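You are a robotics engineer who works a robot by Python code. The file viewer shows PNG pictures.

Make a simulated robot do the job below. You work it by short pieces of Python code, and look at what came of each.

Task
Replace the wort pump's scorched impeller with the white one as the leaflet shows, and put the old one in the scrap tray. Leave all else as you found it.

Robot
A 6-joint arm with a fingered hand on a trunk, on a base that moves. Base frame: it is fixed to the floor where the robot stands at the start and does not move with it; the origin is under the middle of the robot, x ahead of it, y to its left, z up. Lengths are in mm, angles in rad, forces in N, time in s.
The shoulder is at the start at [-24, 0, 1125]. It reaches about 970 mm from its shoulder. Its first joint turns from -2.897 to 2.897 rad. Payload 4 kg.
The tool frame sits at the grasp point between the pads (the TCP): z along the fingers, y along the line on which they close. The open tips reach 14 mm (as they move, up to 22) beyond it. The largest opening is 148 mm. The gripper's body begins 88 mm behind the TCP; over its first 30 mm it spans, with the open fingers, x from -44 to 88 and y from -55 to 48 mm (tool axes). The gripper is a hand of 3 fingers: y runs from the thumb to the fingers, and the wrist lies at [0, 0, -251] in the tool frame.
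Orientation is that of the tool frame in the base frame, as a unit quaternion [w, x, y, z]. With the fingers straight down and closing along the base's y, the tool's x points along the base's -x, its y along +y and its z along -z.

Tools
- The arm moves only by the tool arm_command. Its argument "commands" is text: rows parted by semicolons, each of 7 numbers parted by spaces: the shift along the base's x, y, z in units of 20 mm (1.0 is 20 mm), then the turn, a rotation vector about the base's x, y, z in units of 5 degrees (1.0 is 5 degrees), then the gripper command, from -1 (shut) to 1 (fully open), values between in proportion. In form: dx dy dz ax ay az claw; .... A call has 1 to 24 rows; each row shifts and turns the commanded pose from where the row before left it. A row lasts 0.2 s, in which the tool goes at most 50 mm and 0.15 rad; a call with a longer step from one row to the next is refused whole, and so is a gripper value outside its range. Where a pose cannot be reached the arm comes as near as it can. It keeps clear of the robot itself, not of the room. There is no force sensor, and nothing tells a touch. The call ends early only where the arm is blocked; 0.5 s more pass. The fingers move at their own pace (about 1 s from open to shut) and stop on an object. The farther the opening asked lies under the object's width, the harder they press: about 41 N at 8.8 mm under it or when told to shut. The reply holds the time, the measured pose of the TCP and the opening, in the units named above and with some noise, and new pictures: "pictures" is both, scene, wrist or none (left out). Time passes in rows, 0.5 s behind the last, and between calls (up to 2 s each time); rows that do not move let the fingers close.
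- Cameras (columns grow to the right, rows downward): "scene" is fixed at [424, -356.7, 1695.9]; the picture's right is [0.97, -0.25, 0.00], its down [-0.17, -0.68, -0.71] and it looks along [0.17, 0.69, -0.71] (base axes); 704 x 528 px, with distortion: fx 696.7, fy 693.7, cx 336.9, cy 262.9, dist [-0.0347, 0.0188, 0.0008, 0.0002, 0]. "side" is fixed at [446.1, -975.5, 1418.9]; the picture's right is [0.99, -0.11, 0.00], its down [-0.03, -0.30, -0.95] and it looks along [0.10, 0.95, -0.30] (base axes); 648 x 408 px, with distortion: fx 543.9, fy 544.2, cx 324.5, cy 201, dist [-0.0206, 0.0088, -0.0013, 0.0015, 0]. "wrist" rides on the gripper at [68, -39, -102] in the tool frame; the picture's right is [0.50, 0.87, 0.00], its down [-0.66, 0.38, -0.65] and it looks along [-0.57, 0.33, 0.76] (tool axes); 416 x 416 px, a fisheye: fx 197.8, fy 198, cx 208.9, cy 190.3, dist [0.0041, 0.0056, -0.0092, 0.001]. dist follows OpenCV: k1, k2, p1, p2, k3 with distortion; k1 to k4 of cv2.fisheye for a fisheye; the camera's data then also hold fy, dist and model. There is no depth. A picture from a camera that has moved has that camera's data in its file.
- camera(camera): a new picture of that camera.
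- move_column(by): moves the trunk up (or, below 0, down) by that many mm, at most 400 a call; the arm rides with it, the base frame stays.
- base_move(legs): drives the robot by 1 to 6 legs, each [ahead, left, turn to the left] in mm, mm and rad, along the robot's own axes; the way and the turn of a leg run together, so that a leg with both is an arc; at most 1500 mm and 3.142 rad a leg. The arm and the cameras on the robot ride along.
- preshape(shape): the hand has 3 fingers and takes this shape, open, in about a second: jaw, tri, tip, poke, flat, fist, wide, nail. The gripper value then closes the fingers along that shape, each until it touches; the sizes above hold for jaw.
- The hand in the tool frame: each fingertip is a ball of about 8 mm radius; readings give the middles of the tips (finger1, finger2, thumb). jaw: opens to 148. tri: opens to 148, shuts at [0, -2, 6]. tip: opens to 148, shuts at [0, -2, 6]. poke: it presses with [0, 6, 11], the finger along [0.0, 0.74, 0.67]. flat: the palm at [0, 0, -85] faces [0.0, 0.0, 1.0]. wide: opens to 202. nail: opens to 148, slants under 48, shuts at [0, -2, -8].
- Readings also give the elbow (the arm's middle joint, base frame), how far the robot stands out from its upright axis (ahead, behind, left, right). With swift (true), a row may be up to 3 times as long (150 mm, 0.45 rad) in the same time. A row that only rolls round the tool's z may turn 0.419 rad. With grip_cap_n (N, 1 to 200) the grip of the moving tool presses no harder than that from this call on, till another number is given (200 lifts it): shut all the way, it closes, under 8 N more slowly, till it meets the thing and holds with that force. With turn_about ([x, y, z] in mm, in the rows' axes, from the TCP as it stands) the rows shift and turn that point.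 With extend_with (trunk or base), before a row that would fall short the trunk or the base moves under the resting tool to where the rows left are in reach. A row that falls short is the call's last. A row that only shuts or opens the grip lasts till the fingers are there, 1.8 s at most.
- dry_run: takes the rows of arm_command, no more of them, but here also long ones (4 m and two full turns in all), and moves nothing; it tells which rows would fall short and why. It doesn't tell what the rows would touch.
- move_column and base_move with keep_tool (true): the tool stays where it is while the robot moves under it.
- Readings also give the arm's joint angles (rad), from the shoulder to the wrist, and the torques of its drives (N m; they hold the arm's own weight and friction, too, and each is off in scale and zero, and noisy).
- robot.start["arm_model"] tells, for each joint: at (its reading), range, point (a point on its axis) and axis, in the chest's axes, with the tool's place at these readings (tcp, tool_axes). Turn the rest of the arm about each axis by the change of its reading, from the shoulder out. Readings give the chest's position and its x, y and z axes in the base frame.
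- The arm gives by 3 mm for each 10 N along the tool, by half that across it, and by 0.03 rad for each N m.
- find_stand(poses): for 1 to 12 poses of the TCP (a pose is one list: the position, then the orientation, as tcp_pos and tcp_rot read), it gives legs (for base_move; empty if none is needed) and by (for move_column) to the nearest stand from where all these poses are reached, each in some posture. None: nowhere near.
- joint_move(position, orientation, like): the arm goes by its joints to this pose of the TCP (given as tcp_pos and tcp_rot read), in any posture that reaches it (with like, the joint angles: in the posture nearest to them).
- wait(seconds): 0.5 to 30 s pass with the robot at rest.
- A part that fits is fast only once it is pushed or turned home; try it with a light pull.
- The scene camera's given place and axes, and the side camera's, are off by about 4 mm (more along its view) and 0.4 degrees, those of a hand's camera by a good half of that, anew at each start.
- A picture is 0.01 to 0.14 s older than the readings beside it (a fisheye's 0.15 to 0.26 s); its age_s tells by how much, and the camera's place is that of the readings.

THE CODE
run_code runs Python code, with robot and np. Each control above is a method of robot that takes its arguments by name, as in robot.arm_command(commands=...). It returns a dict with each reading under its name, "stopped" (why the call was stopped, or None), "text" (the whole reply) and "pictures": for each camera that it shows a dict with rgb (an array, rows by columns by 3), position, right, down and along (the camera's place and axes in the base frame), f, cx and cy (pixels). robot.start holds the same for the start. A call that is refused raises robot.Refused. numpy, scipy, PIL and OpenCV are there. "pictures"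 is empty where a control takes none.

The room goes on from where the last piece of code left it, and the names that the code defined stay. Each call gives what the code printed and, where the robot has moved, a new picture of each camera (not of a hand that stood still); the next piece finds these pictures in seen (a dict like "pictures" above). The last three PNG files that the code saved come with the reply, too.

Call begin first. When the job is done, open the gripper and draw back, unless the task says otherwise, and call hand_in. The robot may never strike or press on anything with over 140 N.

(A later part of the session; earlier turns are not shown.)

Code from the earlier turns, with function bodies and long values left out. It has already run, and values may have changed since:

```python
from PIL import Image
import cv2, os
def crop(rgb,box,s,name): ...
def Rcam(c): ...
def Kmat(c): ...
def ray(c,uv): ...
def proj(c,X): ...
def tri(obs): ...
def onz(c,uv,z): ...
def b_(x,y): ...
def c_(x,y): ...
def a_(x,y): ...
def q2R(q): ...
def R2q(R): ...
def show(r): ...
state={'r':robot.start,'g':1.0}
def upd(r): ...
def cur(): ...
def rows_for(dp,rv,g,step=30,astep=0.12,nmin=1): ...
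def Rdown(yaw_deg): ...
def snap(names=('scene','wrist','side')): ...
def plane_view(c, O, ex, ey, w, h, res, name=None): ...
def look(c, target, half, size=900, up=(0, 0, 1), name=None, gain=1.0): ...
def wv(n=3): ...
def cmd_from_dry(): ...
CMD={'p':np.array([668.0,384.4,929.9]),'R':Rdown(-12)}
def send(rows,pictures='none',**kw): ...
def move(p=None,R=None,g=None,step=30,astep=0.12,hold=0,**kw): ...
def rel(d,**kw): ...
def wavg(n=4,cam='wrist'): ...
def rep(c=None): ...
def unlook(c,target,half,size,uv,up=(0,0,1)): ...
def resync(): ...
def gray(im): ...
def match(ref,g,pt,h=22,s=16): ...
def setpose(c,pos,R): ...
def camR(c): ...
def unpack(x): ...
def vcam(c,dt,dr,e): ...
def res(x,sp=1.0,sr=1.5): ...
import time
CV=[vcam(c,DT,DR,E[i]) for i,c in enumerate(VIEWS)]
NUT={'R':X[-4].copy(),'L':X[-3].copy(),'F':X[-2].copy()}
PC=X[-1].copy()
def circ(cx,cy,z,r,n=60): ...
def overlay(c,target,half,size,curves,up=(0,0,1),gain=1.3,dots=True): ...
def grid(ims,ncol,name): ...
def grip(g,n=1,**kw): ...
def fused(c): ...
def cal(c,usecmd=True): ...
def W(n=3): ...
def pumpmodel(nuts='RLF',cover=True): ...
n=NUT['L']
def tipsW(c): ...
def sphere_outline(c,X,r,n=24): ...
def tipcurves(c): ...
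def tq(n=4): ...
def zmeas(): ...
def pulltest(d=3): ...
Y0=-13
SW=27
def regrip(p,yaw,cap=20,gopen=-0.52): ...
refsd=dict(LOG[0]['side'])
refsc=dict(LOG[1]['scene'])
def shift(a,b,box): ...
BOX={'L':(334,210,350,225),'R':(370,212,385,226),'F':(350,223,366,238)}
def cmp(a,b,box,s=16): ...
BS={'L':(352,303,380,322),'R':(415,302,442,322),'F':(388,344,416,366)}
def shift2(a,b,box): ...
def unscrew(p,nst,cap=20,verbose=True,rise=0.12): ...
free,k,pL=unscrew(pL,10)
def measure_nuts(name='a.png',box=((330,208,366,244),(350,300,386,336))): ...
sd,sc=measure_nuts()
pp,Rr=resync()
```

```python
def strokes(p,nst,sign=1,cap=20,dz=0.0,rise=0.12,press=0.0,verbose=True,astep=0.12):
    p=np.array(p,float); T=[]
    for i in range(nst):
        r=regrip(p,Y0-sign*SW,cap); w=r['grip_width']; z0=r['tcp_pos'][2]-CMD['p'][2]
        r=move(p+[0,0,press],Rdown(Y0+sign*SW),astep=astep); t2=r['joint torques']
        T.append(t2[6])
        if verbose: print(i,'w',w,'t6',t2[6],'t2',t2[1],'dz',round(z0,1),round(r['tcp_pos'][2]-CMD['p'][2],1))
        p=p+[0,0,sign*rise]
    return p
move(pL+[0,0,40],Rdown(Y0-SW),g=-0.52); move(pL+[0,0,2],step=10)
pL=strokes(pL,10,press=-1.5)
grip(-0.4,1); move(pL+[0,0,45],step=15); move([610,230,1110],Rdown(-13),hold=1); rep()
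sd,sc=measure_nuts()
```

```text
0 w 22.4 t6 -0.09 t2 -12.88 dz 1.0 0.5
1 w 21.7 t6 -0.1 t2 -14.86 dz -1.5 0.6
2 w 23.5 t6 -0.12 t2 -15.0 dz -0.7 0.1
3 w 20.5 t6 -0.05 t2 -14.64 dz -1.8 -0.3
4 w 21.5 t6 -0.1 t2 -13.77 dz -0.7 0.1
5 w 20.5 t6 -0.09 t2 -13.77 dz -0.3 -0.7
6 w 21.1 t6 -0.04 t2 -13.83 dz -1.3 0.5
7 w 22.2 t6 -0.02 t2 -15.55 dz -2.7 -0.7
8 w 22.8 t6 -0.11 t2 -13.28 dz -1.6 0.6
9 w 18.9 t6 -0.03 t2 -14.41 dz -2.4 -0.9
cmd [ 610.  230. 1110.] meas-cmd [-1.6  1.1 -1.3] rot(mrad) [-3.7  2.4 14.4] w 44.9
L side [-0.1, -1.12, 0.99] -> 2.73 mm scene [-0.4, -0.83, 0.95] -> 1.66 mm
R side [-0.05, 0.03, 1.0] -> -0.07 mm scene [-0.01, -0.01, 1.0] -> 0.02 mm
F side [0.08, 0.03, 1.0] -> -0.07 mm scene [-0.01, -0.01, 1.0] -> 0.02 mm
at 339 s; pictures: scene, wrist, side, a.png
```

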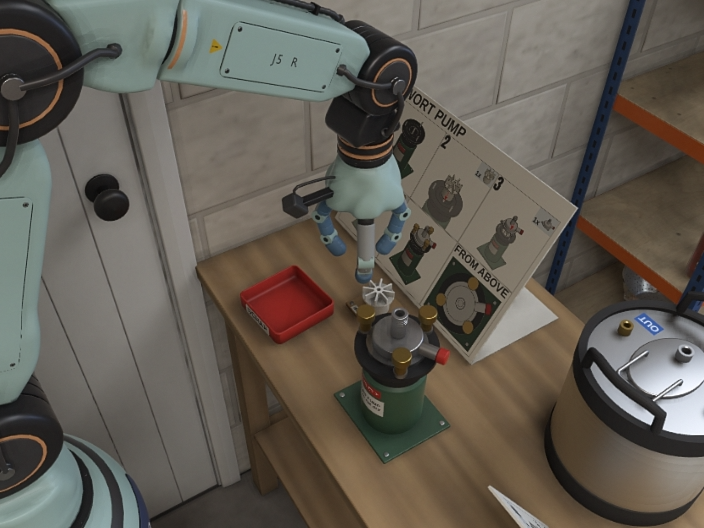

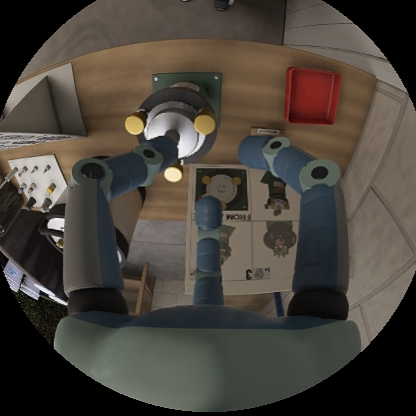

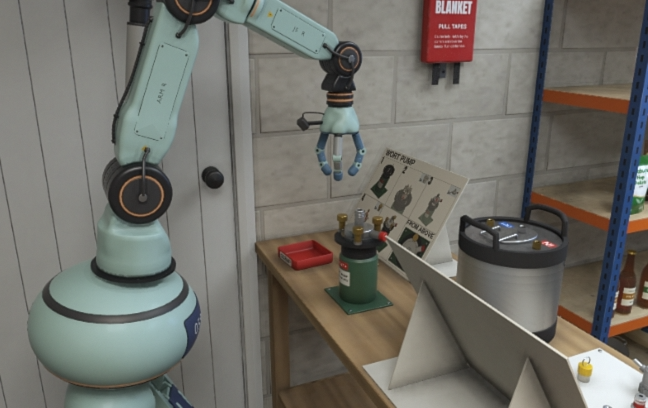

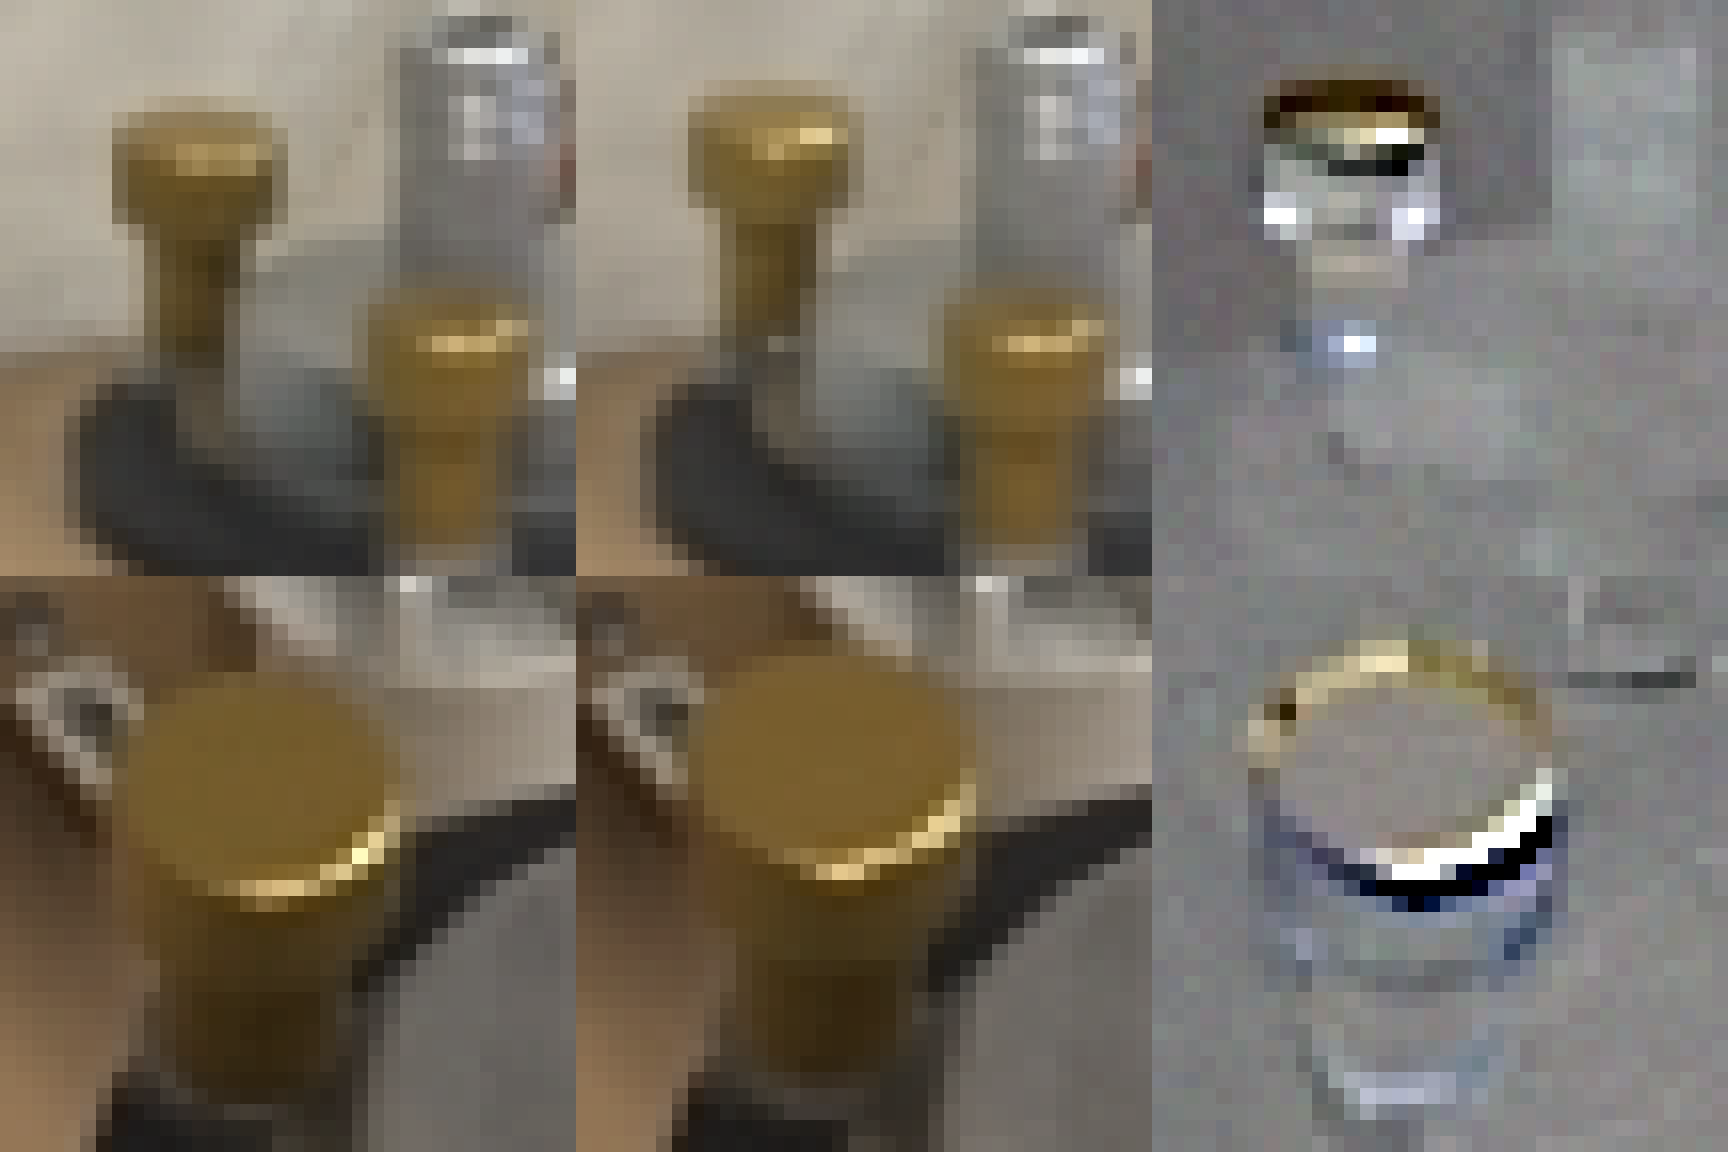

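```python
def handshift(a,b,p=None):
    p=CMD['p'] if p is None else p
    u,v=proj(a,np.array(p)+[0,0,165])[0]; u=int(round(u)); v=int(round(v))
    s=shift2(a['rgb'],b['rgb'],(u-9,v-14,u+10,v+15))
    k=(proj(a,np.array(p)+[0,0,166])-proj(a,np.array(p)+[0,0,165]))[0,1]
    return s[1]/k
def z6(g): return [0,0,0,0,0,0,g]
def roll(deg,g,n=4,dz=0): return [[0,0,dz/20/n,0,0,deg/5/n,g]]*n
GO=-0.52
def unscrew2(nst,cap=20,rise=0.1,pull=3.0,log=None):
    # starts gripping or open at yaw Y0+SW, at working height
    for i in range(nst):
        rows=[z6(GO),[0,0,1.5/20,0,0,0,GO]]+roll(-2*SW,GO,3)+[[0,0,(-1.5+rise)/20,0,0,0,GO],z6(GO),z6(GO),z6(-1),z6(-1)]+roll(2*SW,-1,5,-0.5)+[z6(-1)]
        state['g']=-1
        r=send(rows,grip_cap_n=cap)
        if r['stopped']: return 'stopped',i
        a=robot.camera(camera='side')['pictures']['side']
        r2=send([[0,0,pull/20,0,0,0,-1],z6(-1)]); b=robot.camera(camera='side')['pictures']['side']
        d=handshift(a,b); print('%d:w%.0f d%.1f t%.2f'%(i,r['grip_width'],d,r['joint torques'][6]),end=' | ')
        if d>1.7: return 'free',i+1
        send([[0,0,(0.5-pull)/20,0,0,0,-1],z6(-1)])
    return 'on',nst
t0=time.time()
move(pL+[0,0,40],Rdown(Y0+SW),g=GO); move(pL+[0,0,0],step=10)
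res_=unscrew2(15); print(res_,time.time()-t0); rep()
```

```text
0:w21 d2.7 t-0.07 | ('free', 1) 5.602375507354736
cmd [ 616.8  227.7 1006. ] meas-cmd [-0.8 -0.4 -1. ] rot(mrad) [-6.  -0.7 12.3] w 20.9
at 346 s; pictures: scene, wrist, side
```

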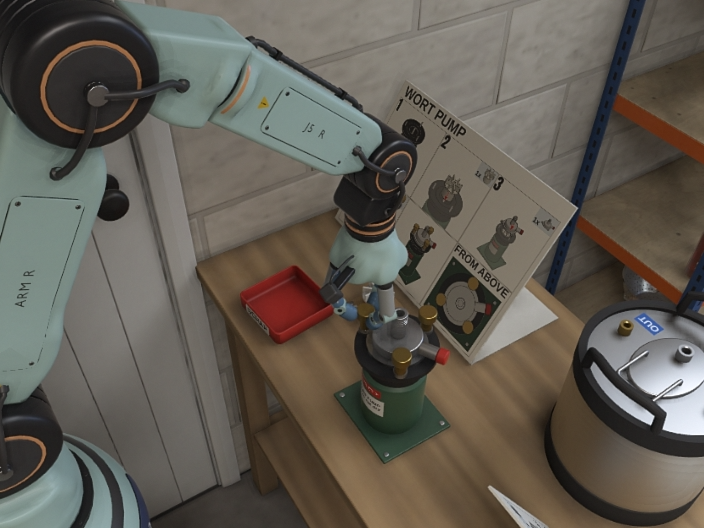

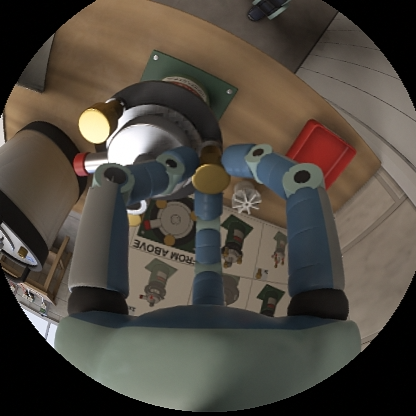

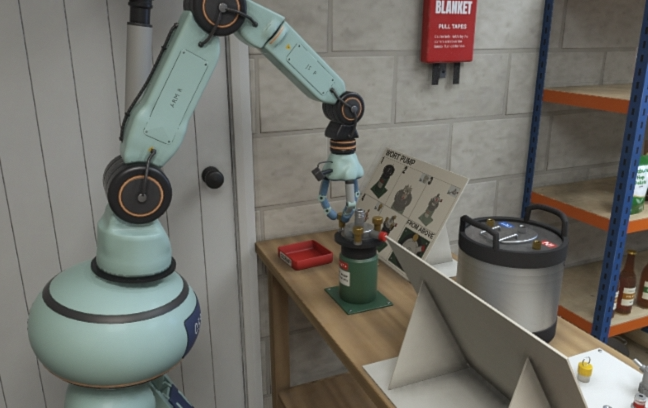

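```python
cs_=[]
for i in range(3):
    a=wavg(1,'side'); r=rel([0,0,3],step=1.5,hold=1); b=wavg(1,'side'); d=handshift(a,b); print(round(d,2),r['joint torques']); rep()
    c=W(2); cs_.append(c)
    if d<1.7: break
grid([overlay(c,[n[0],n[1],990],45,600,pumpmodel()) for c in cs_],3,'a.png')
```

```text
3.47 [-0.59, -15.3, -0.45, -5.79, 0.03, 0.1, -0.07]
cmd [ 616.8  227.7 1009. ] meas-cmd [-0.1 -1.2 -2. ] rot(mrad) [-8.2  1.  12.3] w 20.9
2.13 [-0.12, -15.57, -0.39, -5.7, -0.01, 0.17, -0.11]
cmd [ 616.8  227.7 1012. ] meas-cmd [ 0.  -0.4 -1.7] rot(mrad) [-8.2  1.  12.3] w 20.9
3.39 [-1.0, -14.79, -0.5, -5.91, -0.04, 0.08, -0.04]
cmd [ 616.8  227.7 1015. ] meas-cmd [ 0.4 -0.4 -1.5] rot(mrad) [-8.2  1.  12.3] w 20.9
at 348 s; pictures: scene, wrist, side, a.png
```

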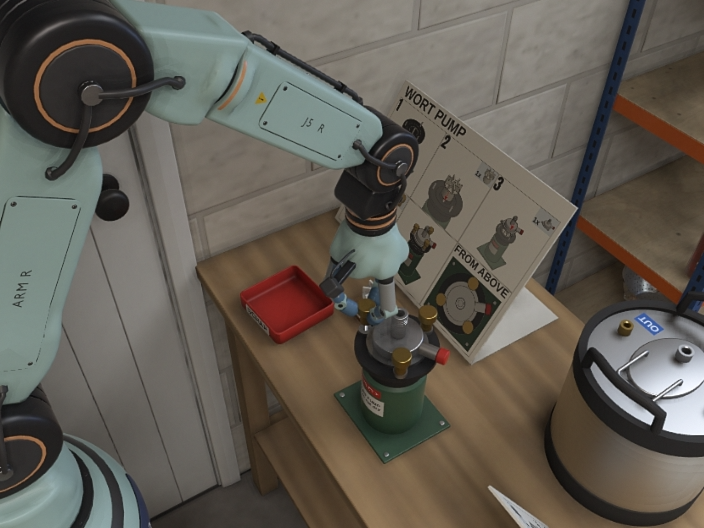

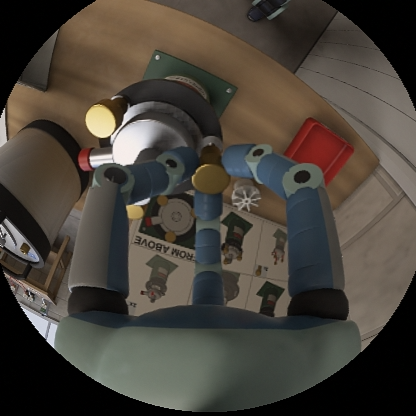

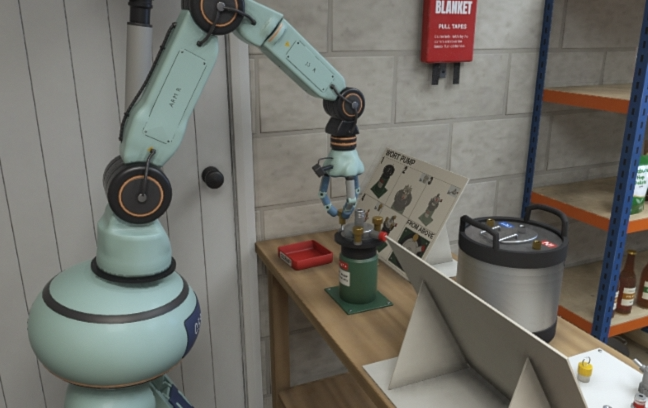

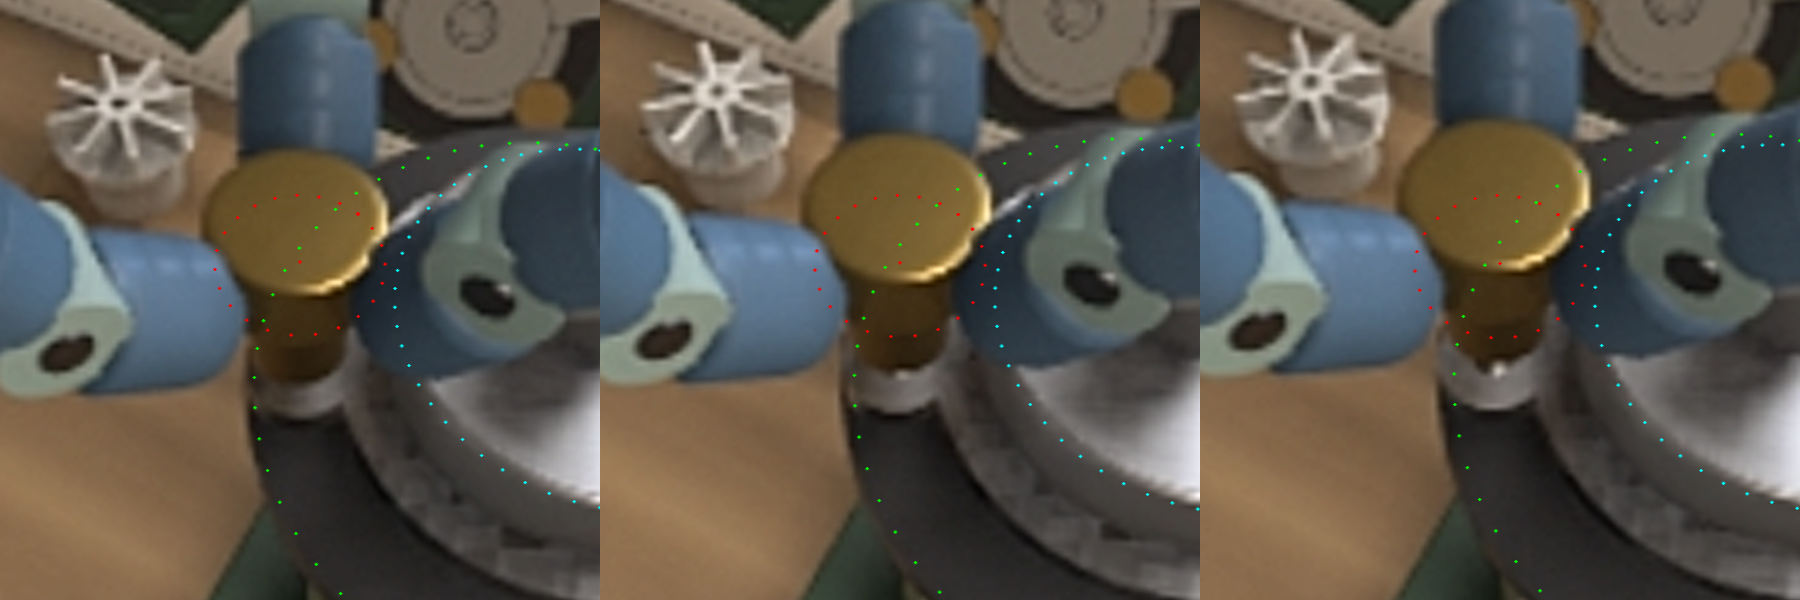

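```python
rel([0,0,30],step=5); move([616.8,227.7,1060],Rdown(-13),hold=1); cN=W(4); rep(cN)
EU=np.array([np.cos(np.radians(17.2)),np.sin(np.radians(17.2)),0]); EV=np.array([-EU[1],EU[0],0])
def uv2(u,v,z): return EU*u+EV*v+np.array([0,0,z])
def ortho(c,z=805,res=1.4,name=None):
    im=plane_view(c,uv2(1000,350,z),-EV,-EU,700,500,res).copy()
    for u in range(550,1000,50):
        for v in range(-300,350,50):
            cv2.circle(im,(int((350-v)*res),int((1000-u)*res)),2,(0,255,255),-1)
        cv2.putText(im,str(u),(2,int((1000-u)*res)),0,0.4,(255,255,0))
    for v in range(-300,350,50): cv2.putText(im,str(v),(int((350-v)*res)-10,12),0,0.4,(255,255,0))
    return im
grid([ortho(CV[5]),ortho(CV[10])],1,'a.png')
grid([overlay(cN,[n[0],n[1],975],40,700,pumpmodel('RF')),look(wavg(4,'scene'),[n[0],n[1],1000],70,700)],2,'b.png')
```

```text
cmd [ 616.8  227.7 1060. ] meas-cmd [-0.4 -2.  -0.2] rot(mrad) [-7.7  2.9 16.4] w 20.9 cam in cmd [  65.5  -39.3 -100.8] cam in meas [  66.3  -37.  -100.6]
at 351 s; pictures: scene, wrist, side, a.png, b.png
```

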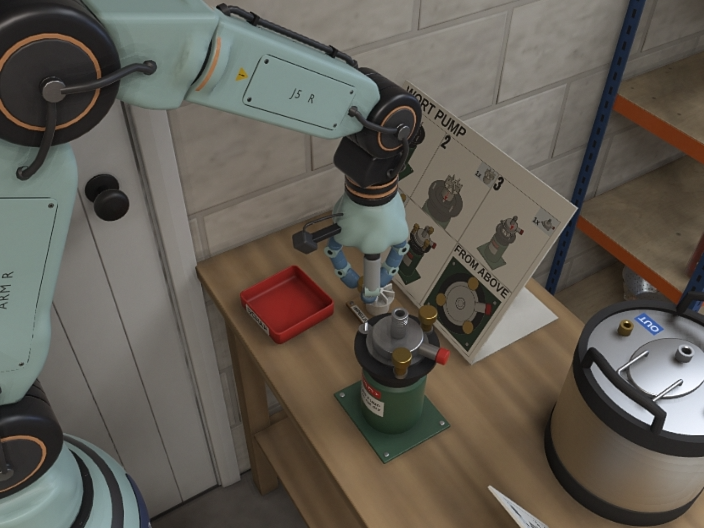

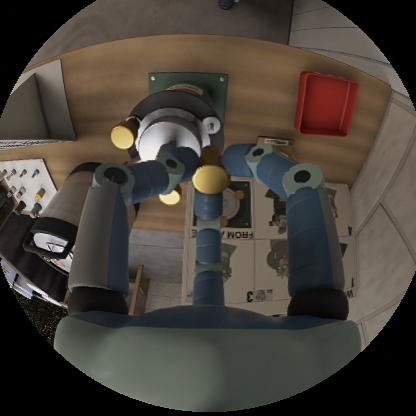

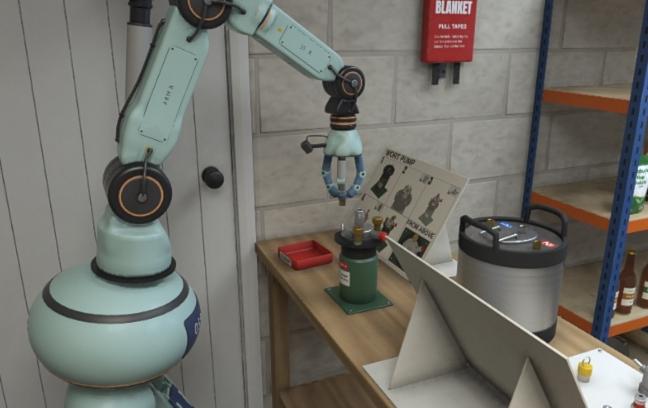

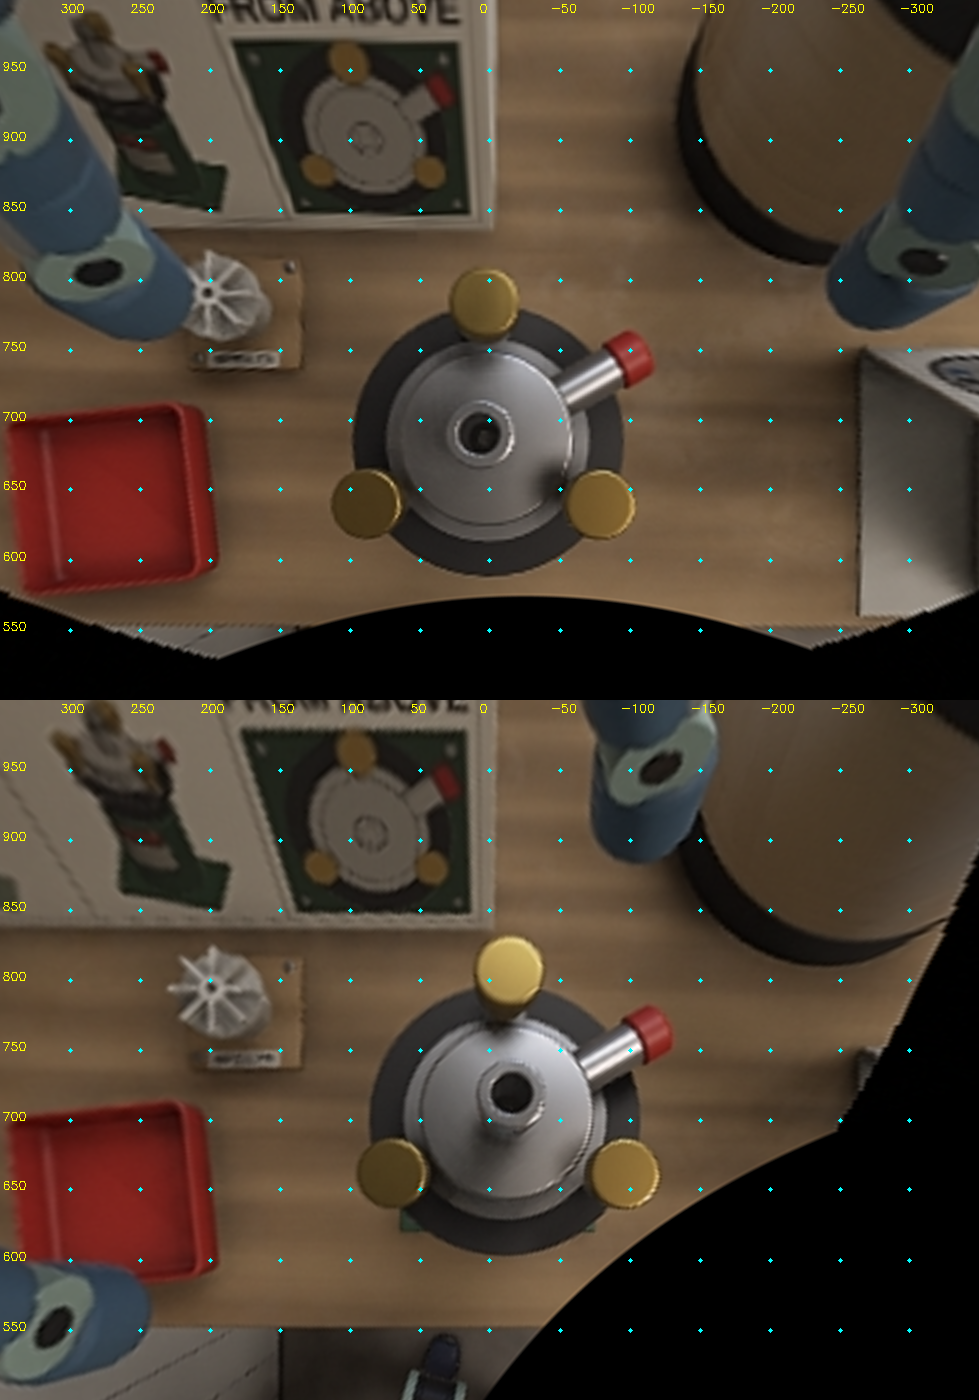

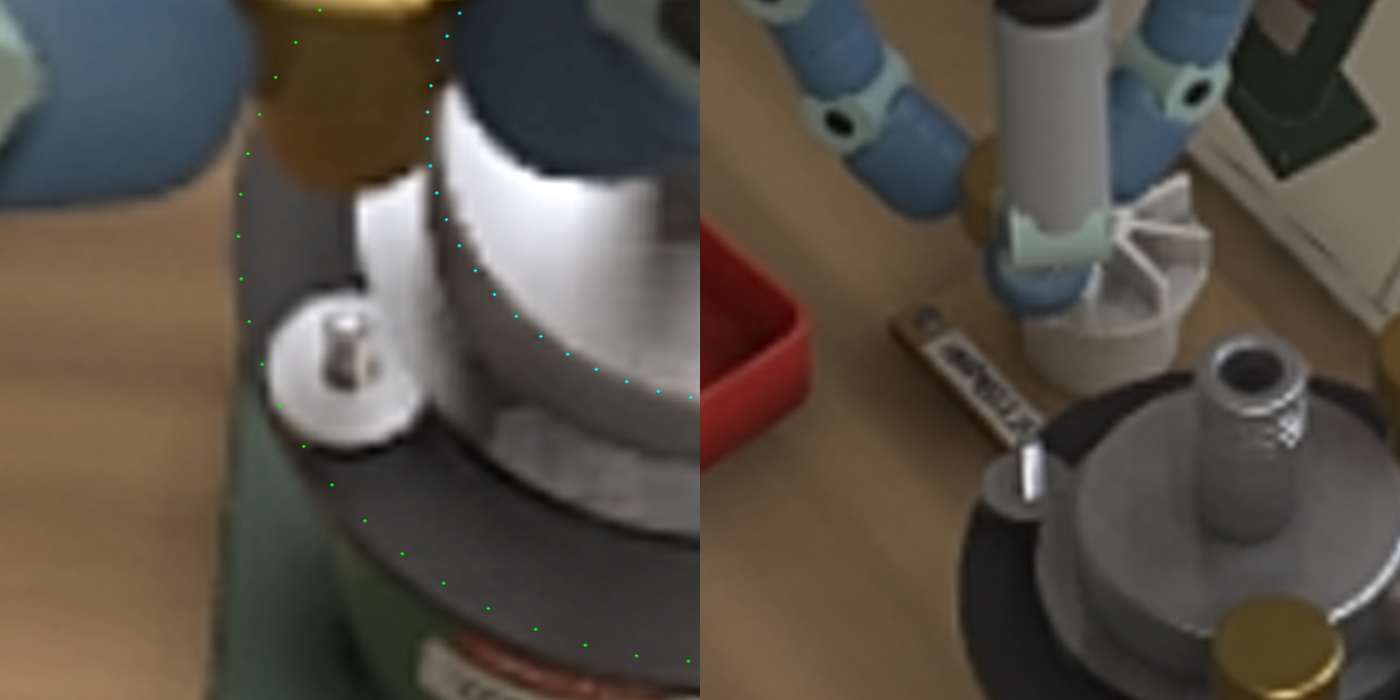

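```python
print(state['r']['robot x, y, heading'],state['r']['chest position'],state['r']['chest axes'])
def level(c):
    CMD['R']=c['tR']
level(cN)
SPOT={'L':uv2(660,140,0),'F':uv2(592,-130,0),'R':uv2(595,125,0)}
sp=SPOT['L']; print(SPOT)
move([sp[0],sp[1],1060],Rdown(-13)); move([sp[0],sp[1],870],step=25); move([sp[0],sp[1],852],step=8,hold=2); c=W(2); rep(c)
def touch_down(zmin,step=1.0,thr=2.0,verbose=True):
    base=[]
    while CMD['p'][2]-step>=zmin-1e-6:
        r=send([[0,0,-step/20,0,0,0,state['g']]]); t=np.array(r['joint torques']); dz=r['tcp_pos'][2]-CMD['p'][2]
        val=t[1]+t[3]
        if verbose: print('z %.1f dz %.1f t2 %.1f t4 %.1f t5 %.2f'%(CMD['p'][2],dz,t[1],t[3],t[5]))
        if len(base)>=2 and val-np.median(base)>thr: return True
        base.append(val)
    return False
print(touch_down(834,thr=2.5))
c=W(3); rep(c)
grid([look(c,c['tp']-[0,0,20],45,700,gain=1.3),look(wavg(3,'scene'),c['tp']-[0,0,20],70,700,gain=1.3)],2,'a.png')
```

```text
[213.3, 83.2, -0.001] [158.0, 81.2, 1129.5] [[0.9912, -0.003, -0.1322], [0.003, 1.0, 0.0001], [0.1322, -0.0005, 0.9912]]
{'L': array([589.1, 328.9,   0. ]), 'F': array([604. ,  50.9,   0. ]), 'R': array([531.4, 295.4,   0. ])}
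cmd [589.1 328.9 852. ] meas-cmd [-0.7  0.3 -1.6] rot(mrad) [ 4.  -0.5  2.5] w 21.6 cam in cmd [ 66.2 -38.8 -99.9] cam in meas [  65.6  -38.3 -101.7]
z 851.0 dz -1.5 t2 -19.0 t4 -3.6 t5 -0.05
z 850.0 dz -3.1 t2 -19.4 t4 -3.6 t5 -0.02
z 849.0 dz -1.9 t2 -18.4 t4 -3.9 t5 -0.06
z 848.0 dz -1.6 t2 -18.8 t4 -3.9 t5 -0.01
z 847.0 dz -1.8 t2 -18.9 t4 -3.7 t5 0.04
z 846.0 dz -2.7 t2 -18.8 t4 -4.0 t5 -0.03
z 845.0 dz -1.3 t2 -19.3 t4 -3.5 t5 -0.02
z 844.0 dz -1.3 t2 -18.8 t4 -3.8 t5 -0.03
z 843.0 dz -2.6 t2 -18.9 t4 -3.6 t5 -0.04
z 842.0 dz -1.2 t2 -18.7 t4 -4.0 t5 0.09
z 841.0 dz -2.0 t2 -19.1 t4 -3.9 t5 -0.06
z 840.0 dz -0.8 t2 -18.6 t4 -3.9 t5 0.10
z 839.0 dz -2.3 t2 -19.1 t4 -3.9 t5 -0.03
z 838.0 dz -0.9 t2 -18.5 t4 -3.9 t5 0.04
z 837.0 dz -2.5 t2 -18.4 t4 -3.8 t5 -0.05
z 836.0 dz -1.8 t2 -18.5 t4 -3.8 t5 -0.06
z 835.0 dz -1.5 t2 -19.0 t4 -3.9 t5 -0.03
z 834.0 dz -0.8 t2 -19.5 t4 -3.5 t5 0.01
False
cmd [589.1 328.9 834. ] meas-cmd [-0.1  1.2 -0.8] rot(mrad) [ 4.  -0.5  2.5] w 21.5 cam in cmd [  66.   -38.2 -100.1] cam in meas [  65.8  -38.7 -101.1]
at 365 s; pictures: scene, wrist, side, a.png
```

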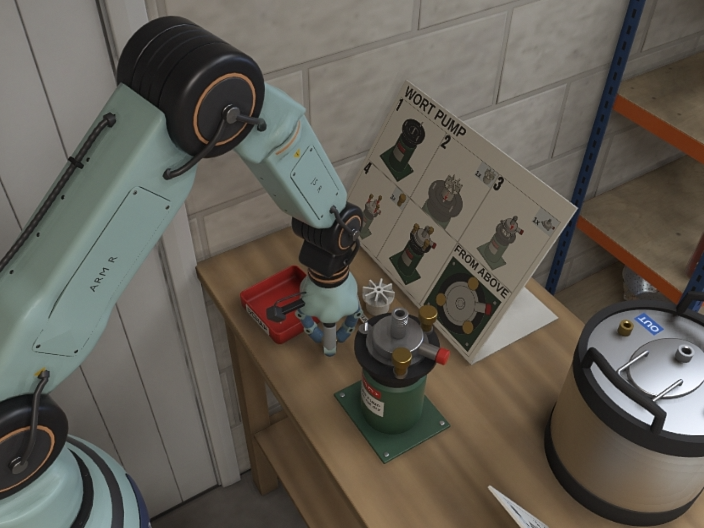

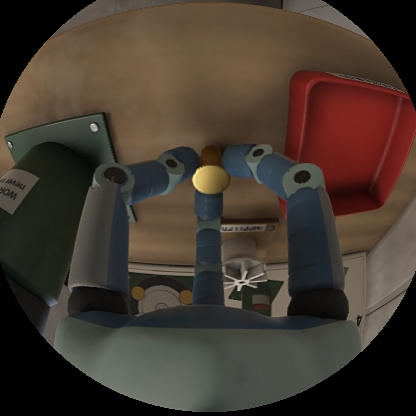

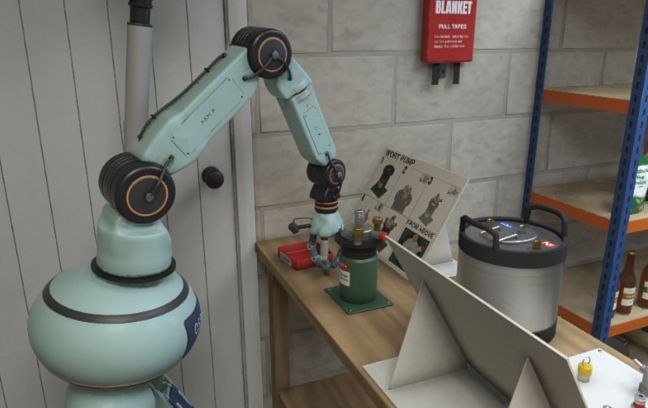

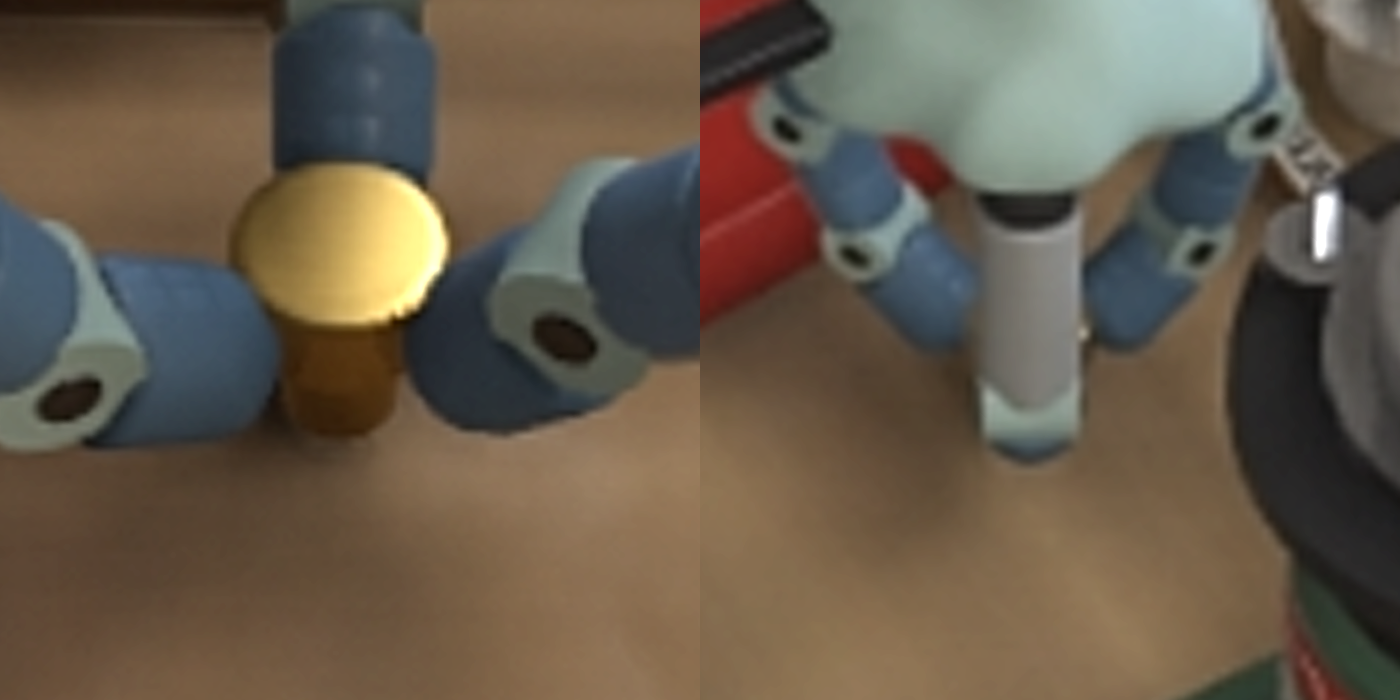

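```python
def touch_down(zmin,step=1.0,thr=2.0,verbose=True):
    base=[]
    for i in range(2):
        t=send([z6(state['g'])])['joint torques']; base.append(t[1]+t[3])
    while CMD['p'][2]-step>=zmin-1e-6:
        r=send([[0,0,-step/20,0,0,0,state['g']]]); t=np.array(r['joint torques']); dz=r['tcp_pos'][2]-CMD['p'][2]
        val=t[1]+t[3]
        if verbose: print('z %.1f dz %.1f t2 %.1f t4 %.1f t5 %.2f'%(CMD['p'][2],dz,t[1],t[3],t[5]))
        if val-np.median(base)>thr: return True
        base.append(val)
    return False
print(touch_down(824,thr=2.5))
c=W(3); rep(c)
grid([look(c,c['tp']-[0,0,20],45,700,gain=1.3),look(wavg(3,'side'),c['tp']-[0,0,20],70,700,gain=1.3)],2,'a.png')
```

```text
z 833.0 dz 0.2 t2 -19.0 t4 -3.6 t5 0.08
z 832.0 dz 1.0 t2 -18.0 t4 -3.7 t5 -0.14
z 831.0 dz 2.0 t2 -17.9 t4 -3.1 t5 -0.25
z 830.0 dz 2.4 t2 -14.9 t4 -2.5 t5 -0.19
True
cmd [589.1 328.9 830. ] meas-cmd [ 0.4 -0.1  2.4] rot(mrad) [ 3.7 -2.4  2.5] w 21.5 cam in cmd [  66.   -38.3 -101.9] cam in meas [ 66.4 -37.7 -99.7]
at 367 s; pictures: scene, wrist, side, a.png
```

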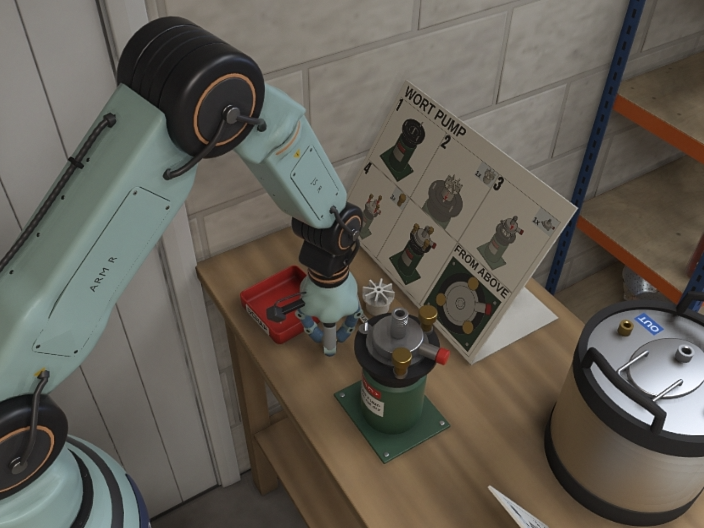

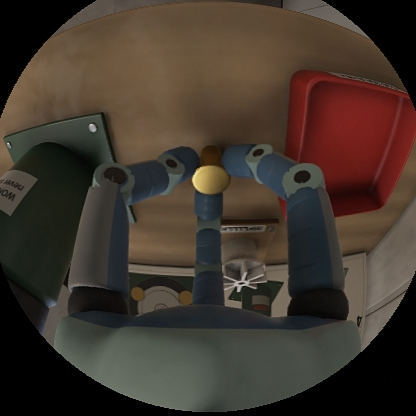

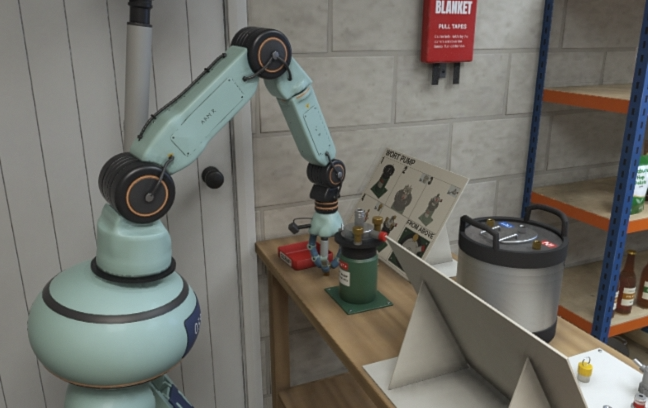

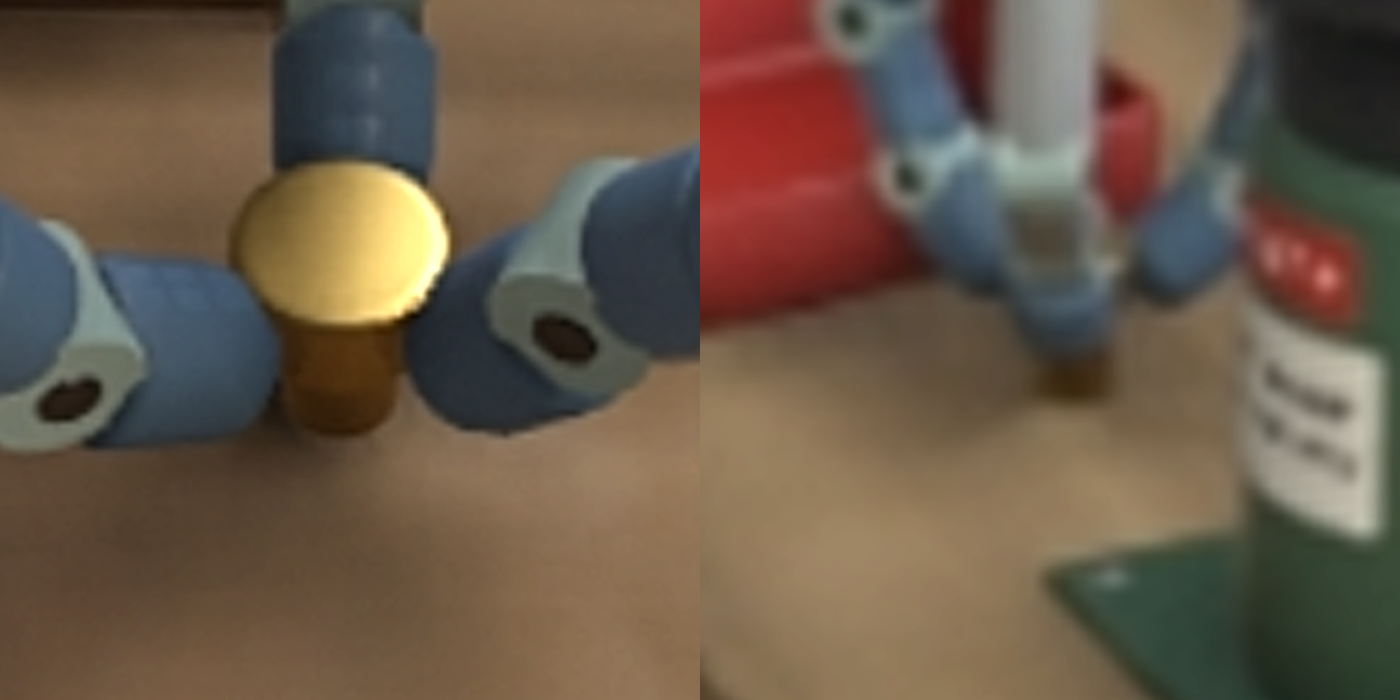

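```python
rel([0,0,2.7],hold=1); grip(-0.62,2); grip(GO,1); cP=W(3); PARK={'L':(CMD['p'].copy(),cP)}
rel([0,0,30],step=8,hold=1); c=W(3)
grid([look(cP,cP['tp']-[0,0,15],45,700,gain=1.3),look(c,cP['tp']-[0,0,15],45,700,gain=1.3)],2,'a.png')
move([sp[0],sp[1],1060]); n=NUT['F']; move([n[0],n[1],1060]); move([n[0],n[1],1025],step=15,hold=2); c=W(3); rep(c); print(c['tp'])
Image.fromarray(overlay(c,[PC[0],PC[1],990],80,800,pumpmodel('RF')+[tipcurves(c)])).save('b.png')
```

```text
cmd [ 640.8  148.9 1025. ] meas-cmd [-0.2 -0.1 -4.4] rot(mrad) [ 6.  -0.7  0.5] w 37.8 cam in cmd [ 66.1 -38.2 -97.2] cam in meas [  66.   -37.4 -101.8]
[ 640.7  149.5 1021.3]
at 375 s; pictures: scene, wrist, side, a.png, b.png
```

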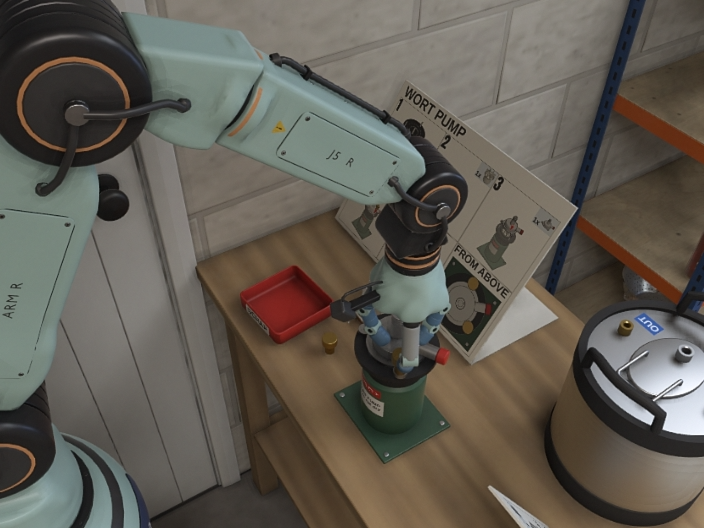

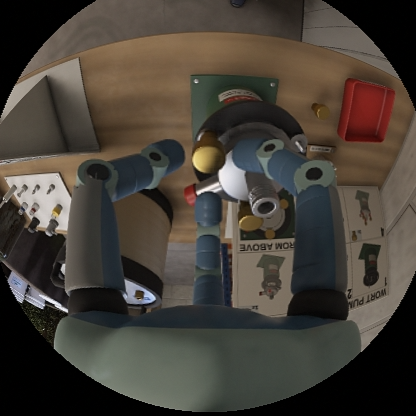

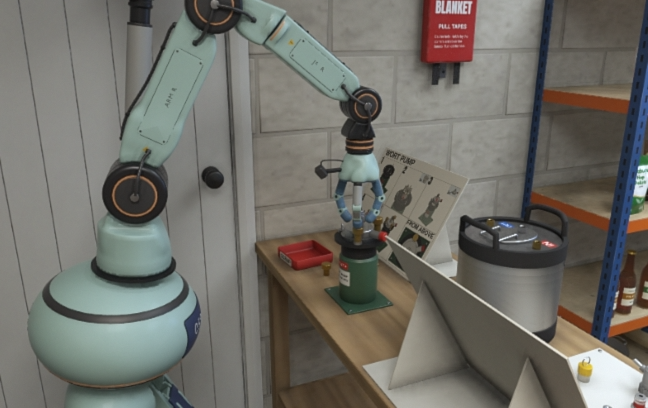

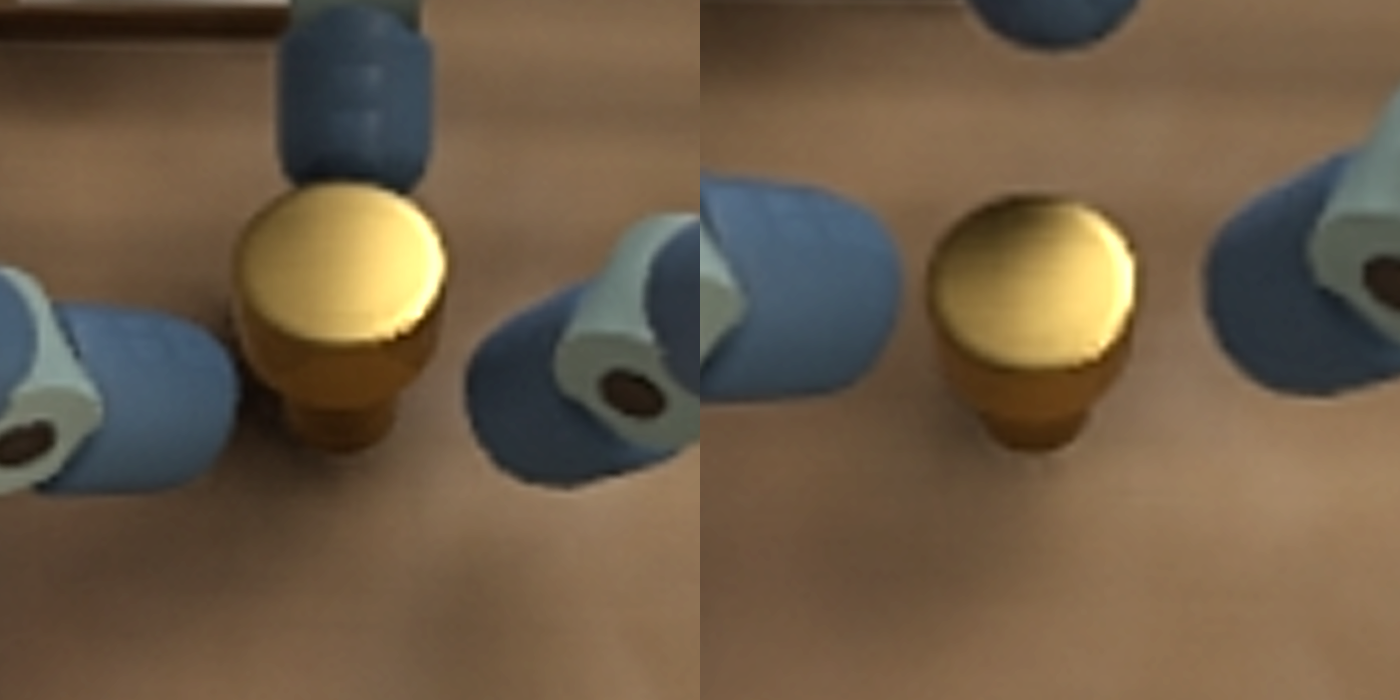

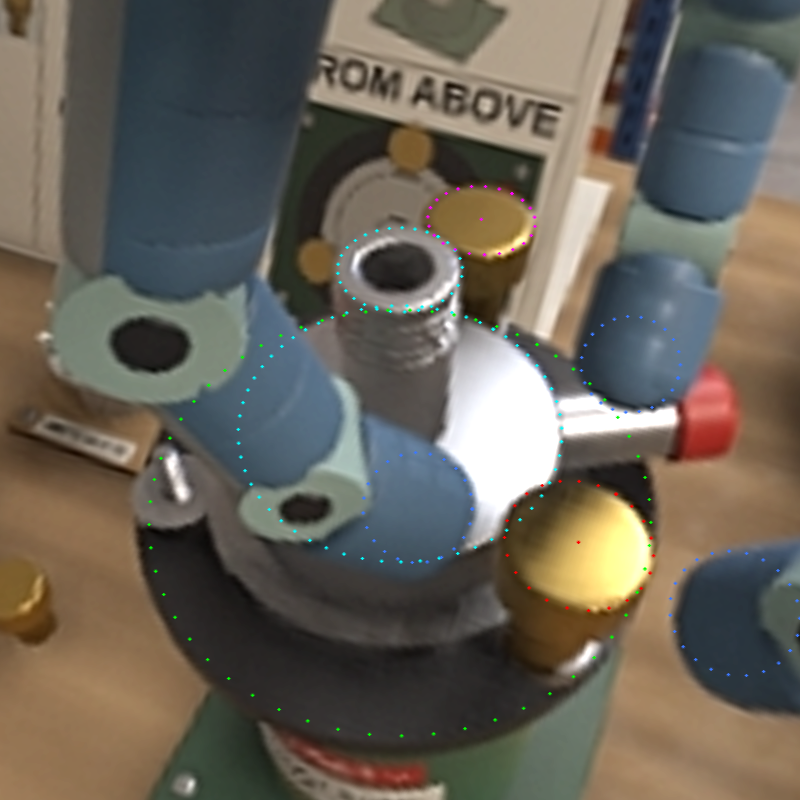

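```python
pp,Rr=resync(); print(pp,CMD['p'],state['r']['chest position'],state['r']['trunk travel left (down, up)'])
upd(robot.wait(seconds=1)); c=W(2); rep(c); print(state['r']['text'])
```

```text
[ 641.1  148.6 1023.1] [ 640.8  148.9 1025. ] [158.0, 81.2, 1129.5] [-275.0, 42.0]
cmd [ 640.8  148.9 1025. ] meas-cmd [-0.1  0.  -4.2] rot(mrad) [ 6.  -0.7  0.5] w 37.8 cam in cmd [ 66.1 -38.1 -97.4] cam in meas [  66.1  -37.4 -101.8]
clock: 375.8
tcp_pos: [640.7, 148.9, 1020.8]
tcp_rot: [0.0, 0.113, 0.994, 0.003]
grip_width: 37.8
shape: tri
fingertips: [[22.6, 13.1, 5.9], [-22.8, 13.3, 5.7], [0.3, -25.9, 4.2]]
joint angles: [-0.157, 0.225, 0.0, 1.904, -0.021, 0.88, -1.178]
joint torques: [-0.43, -14.83, -0.35, -5.65, 0.01, 0.03, -0.08]
elbow: [352.2, 98.3, 1461.0]
trunk travel left (down, up): [-275.0, 42.0]
robot x, y, heading: [213.3, 83.2, -0.001]
stands out: [494.0, 278.0, 347.0, 260.0]
chest position: [158.0, 81.3, 1129.5]
chest axes: [[0.9912, -0.003, -0.1322], [0.003, 1.0, 0.0], [0.1322, -0.0004, 0.9912]]
at 376 s; pictures: scene, wrist, side
```

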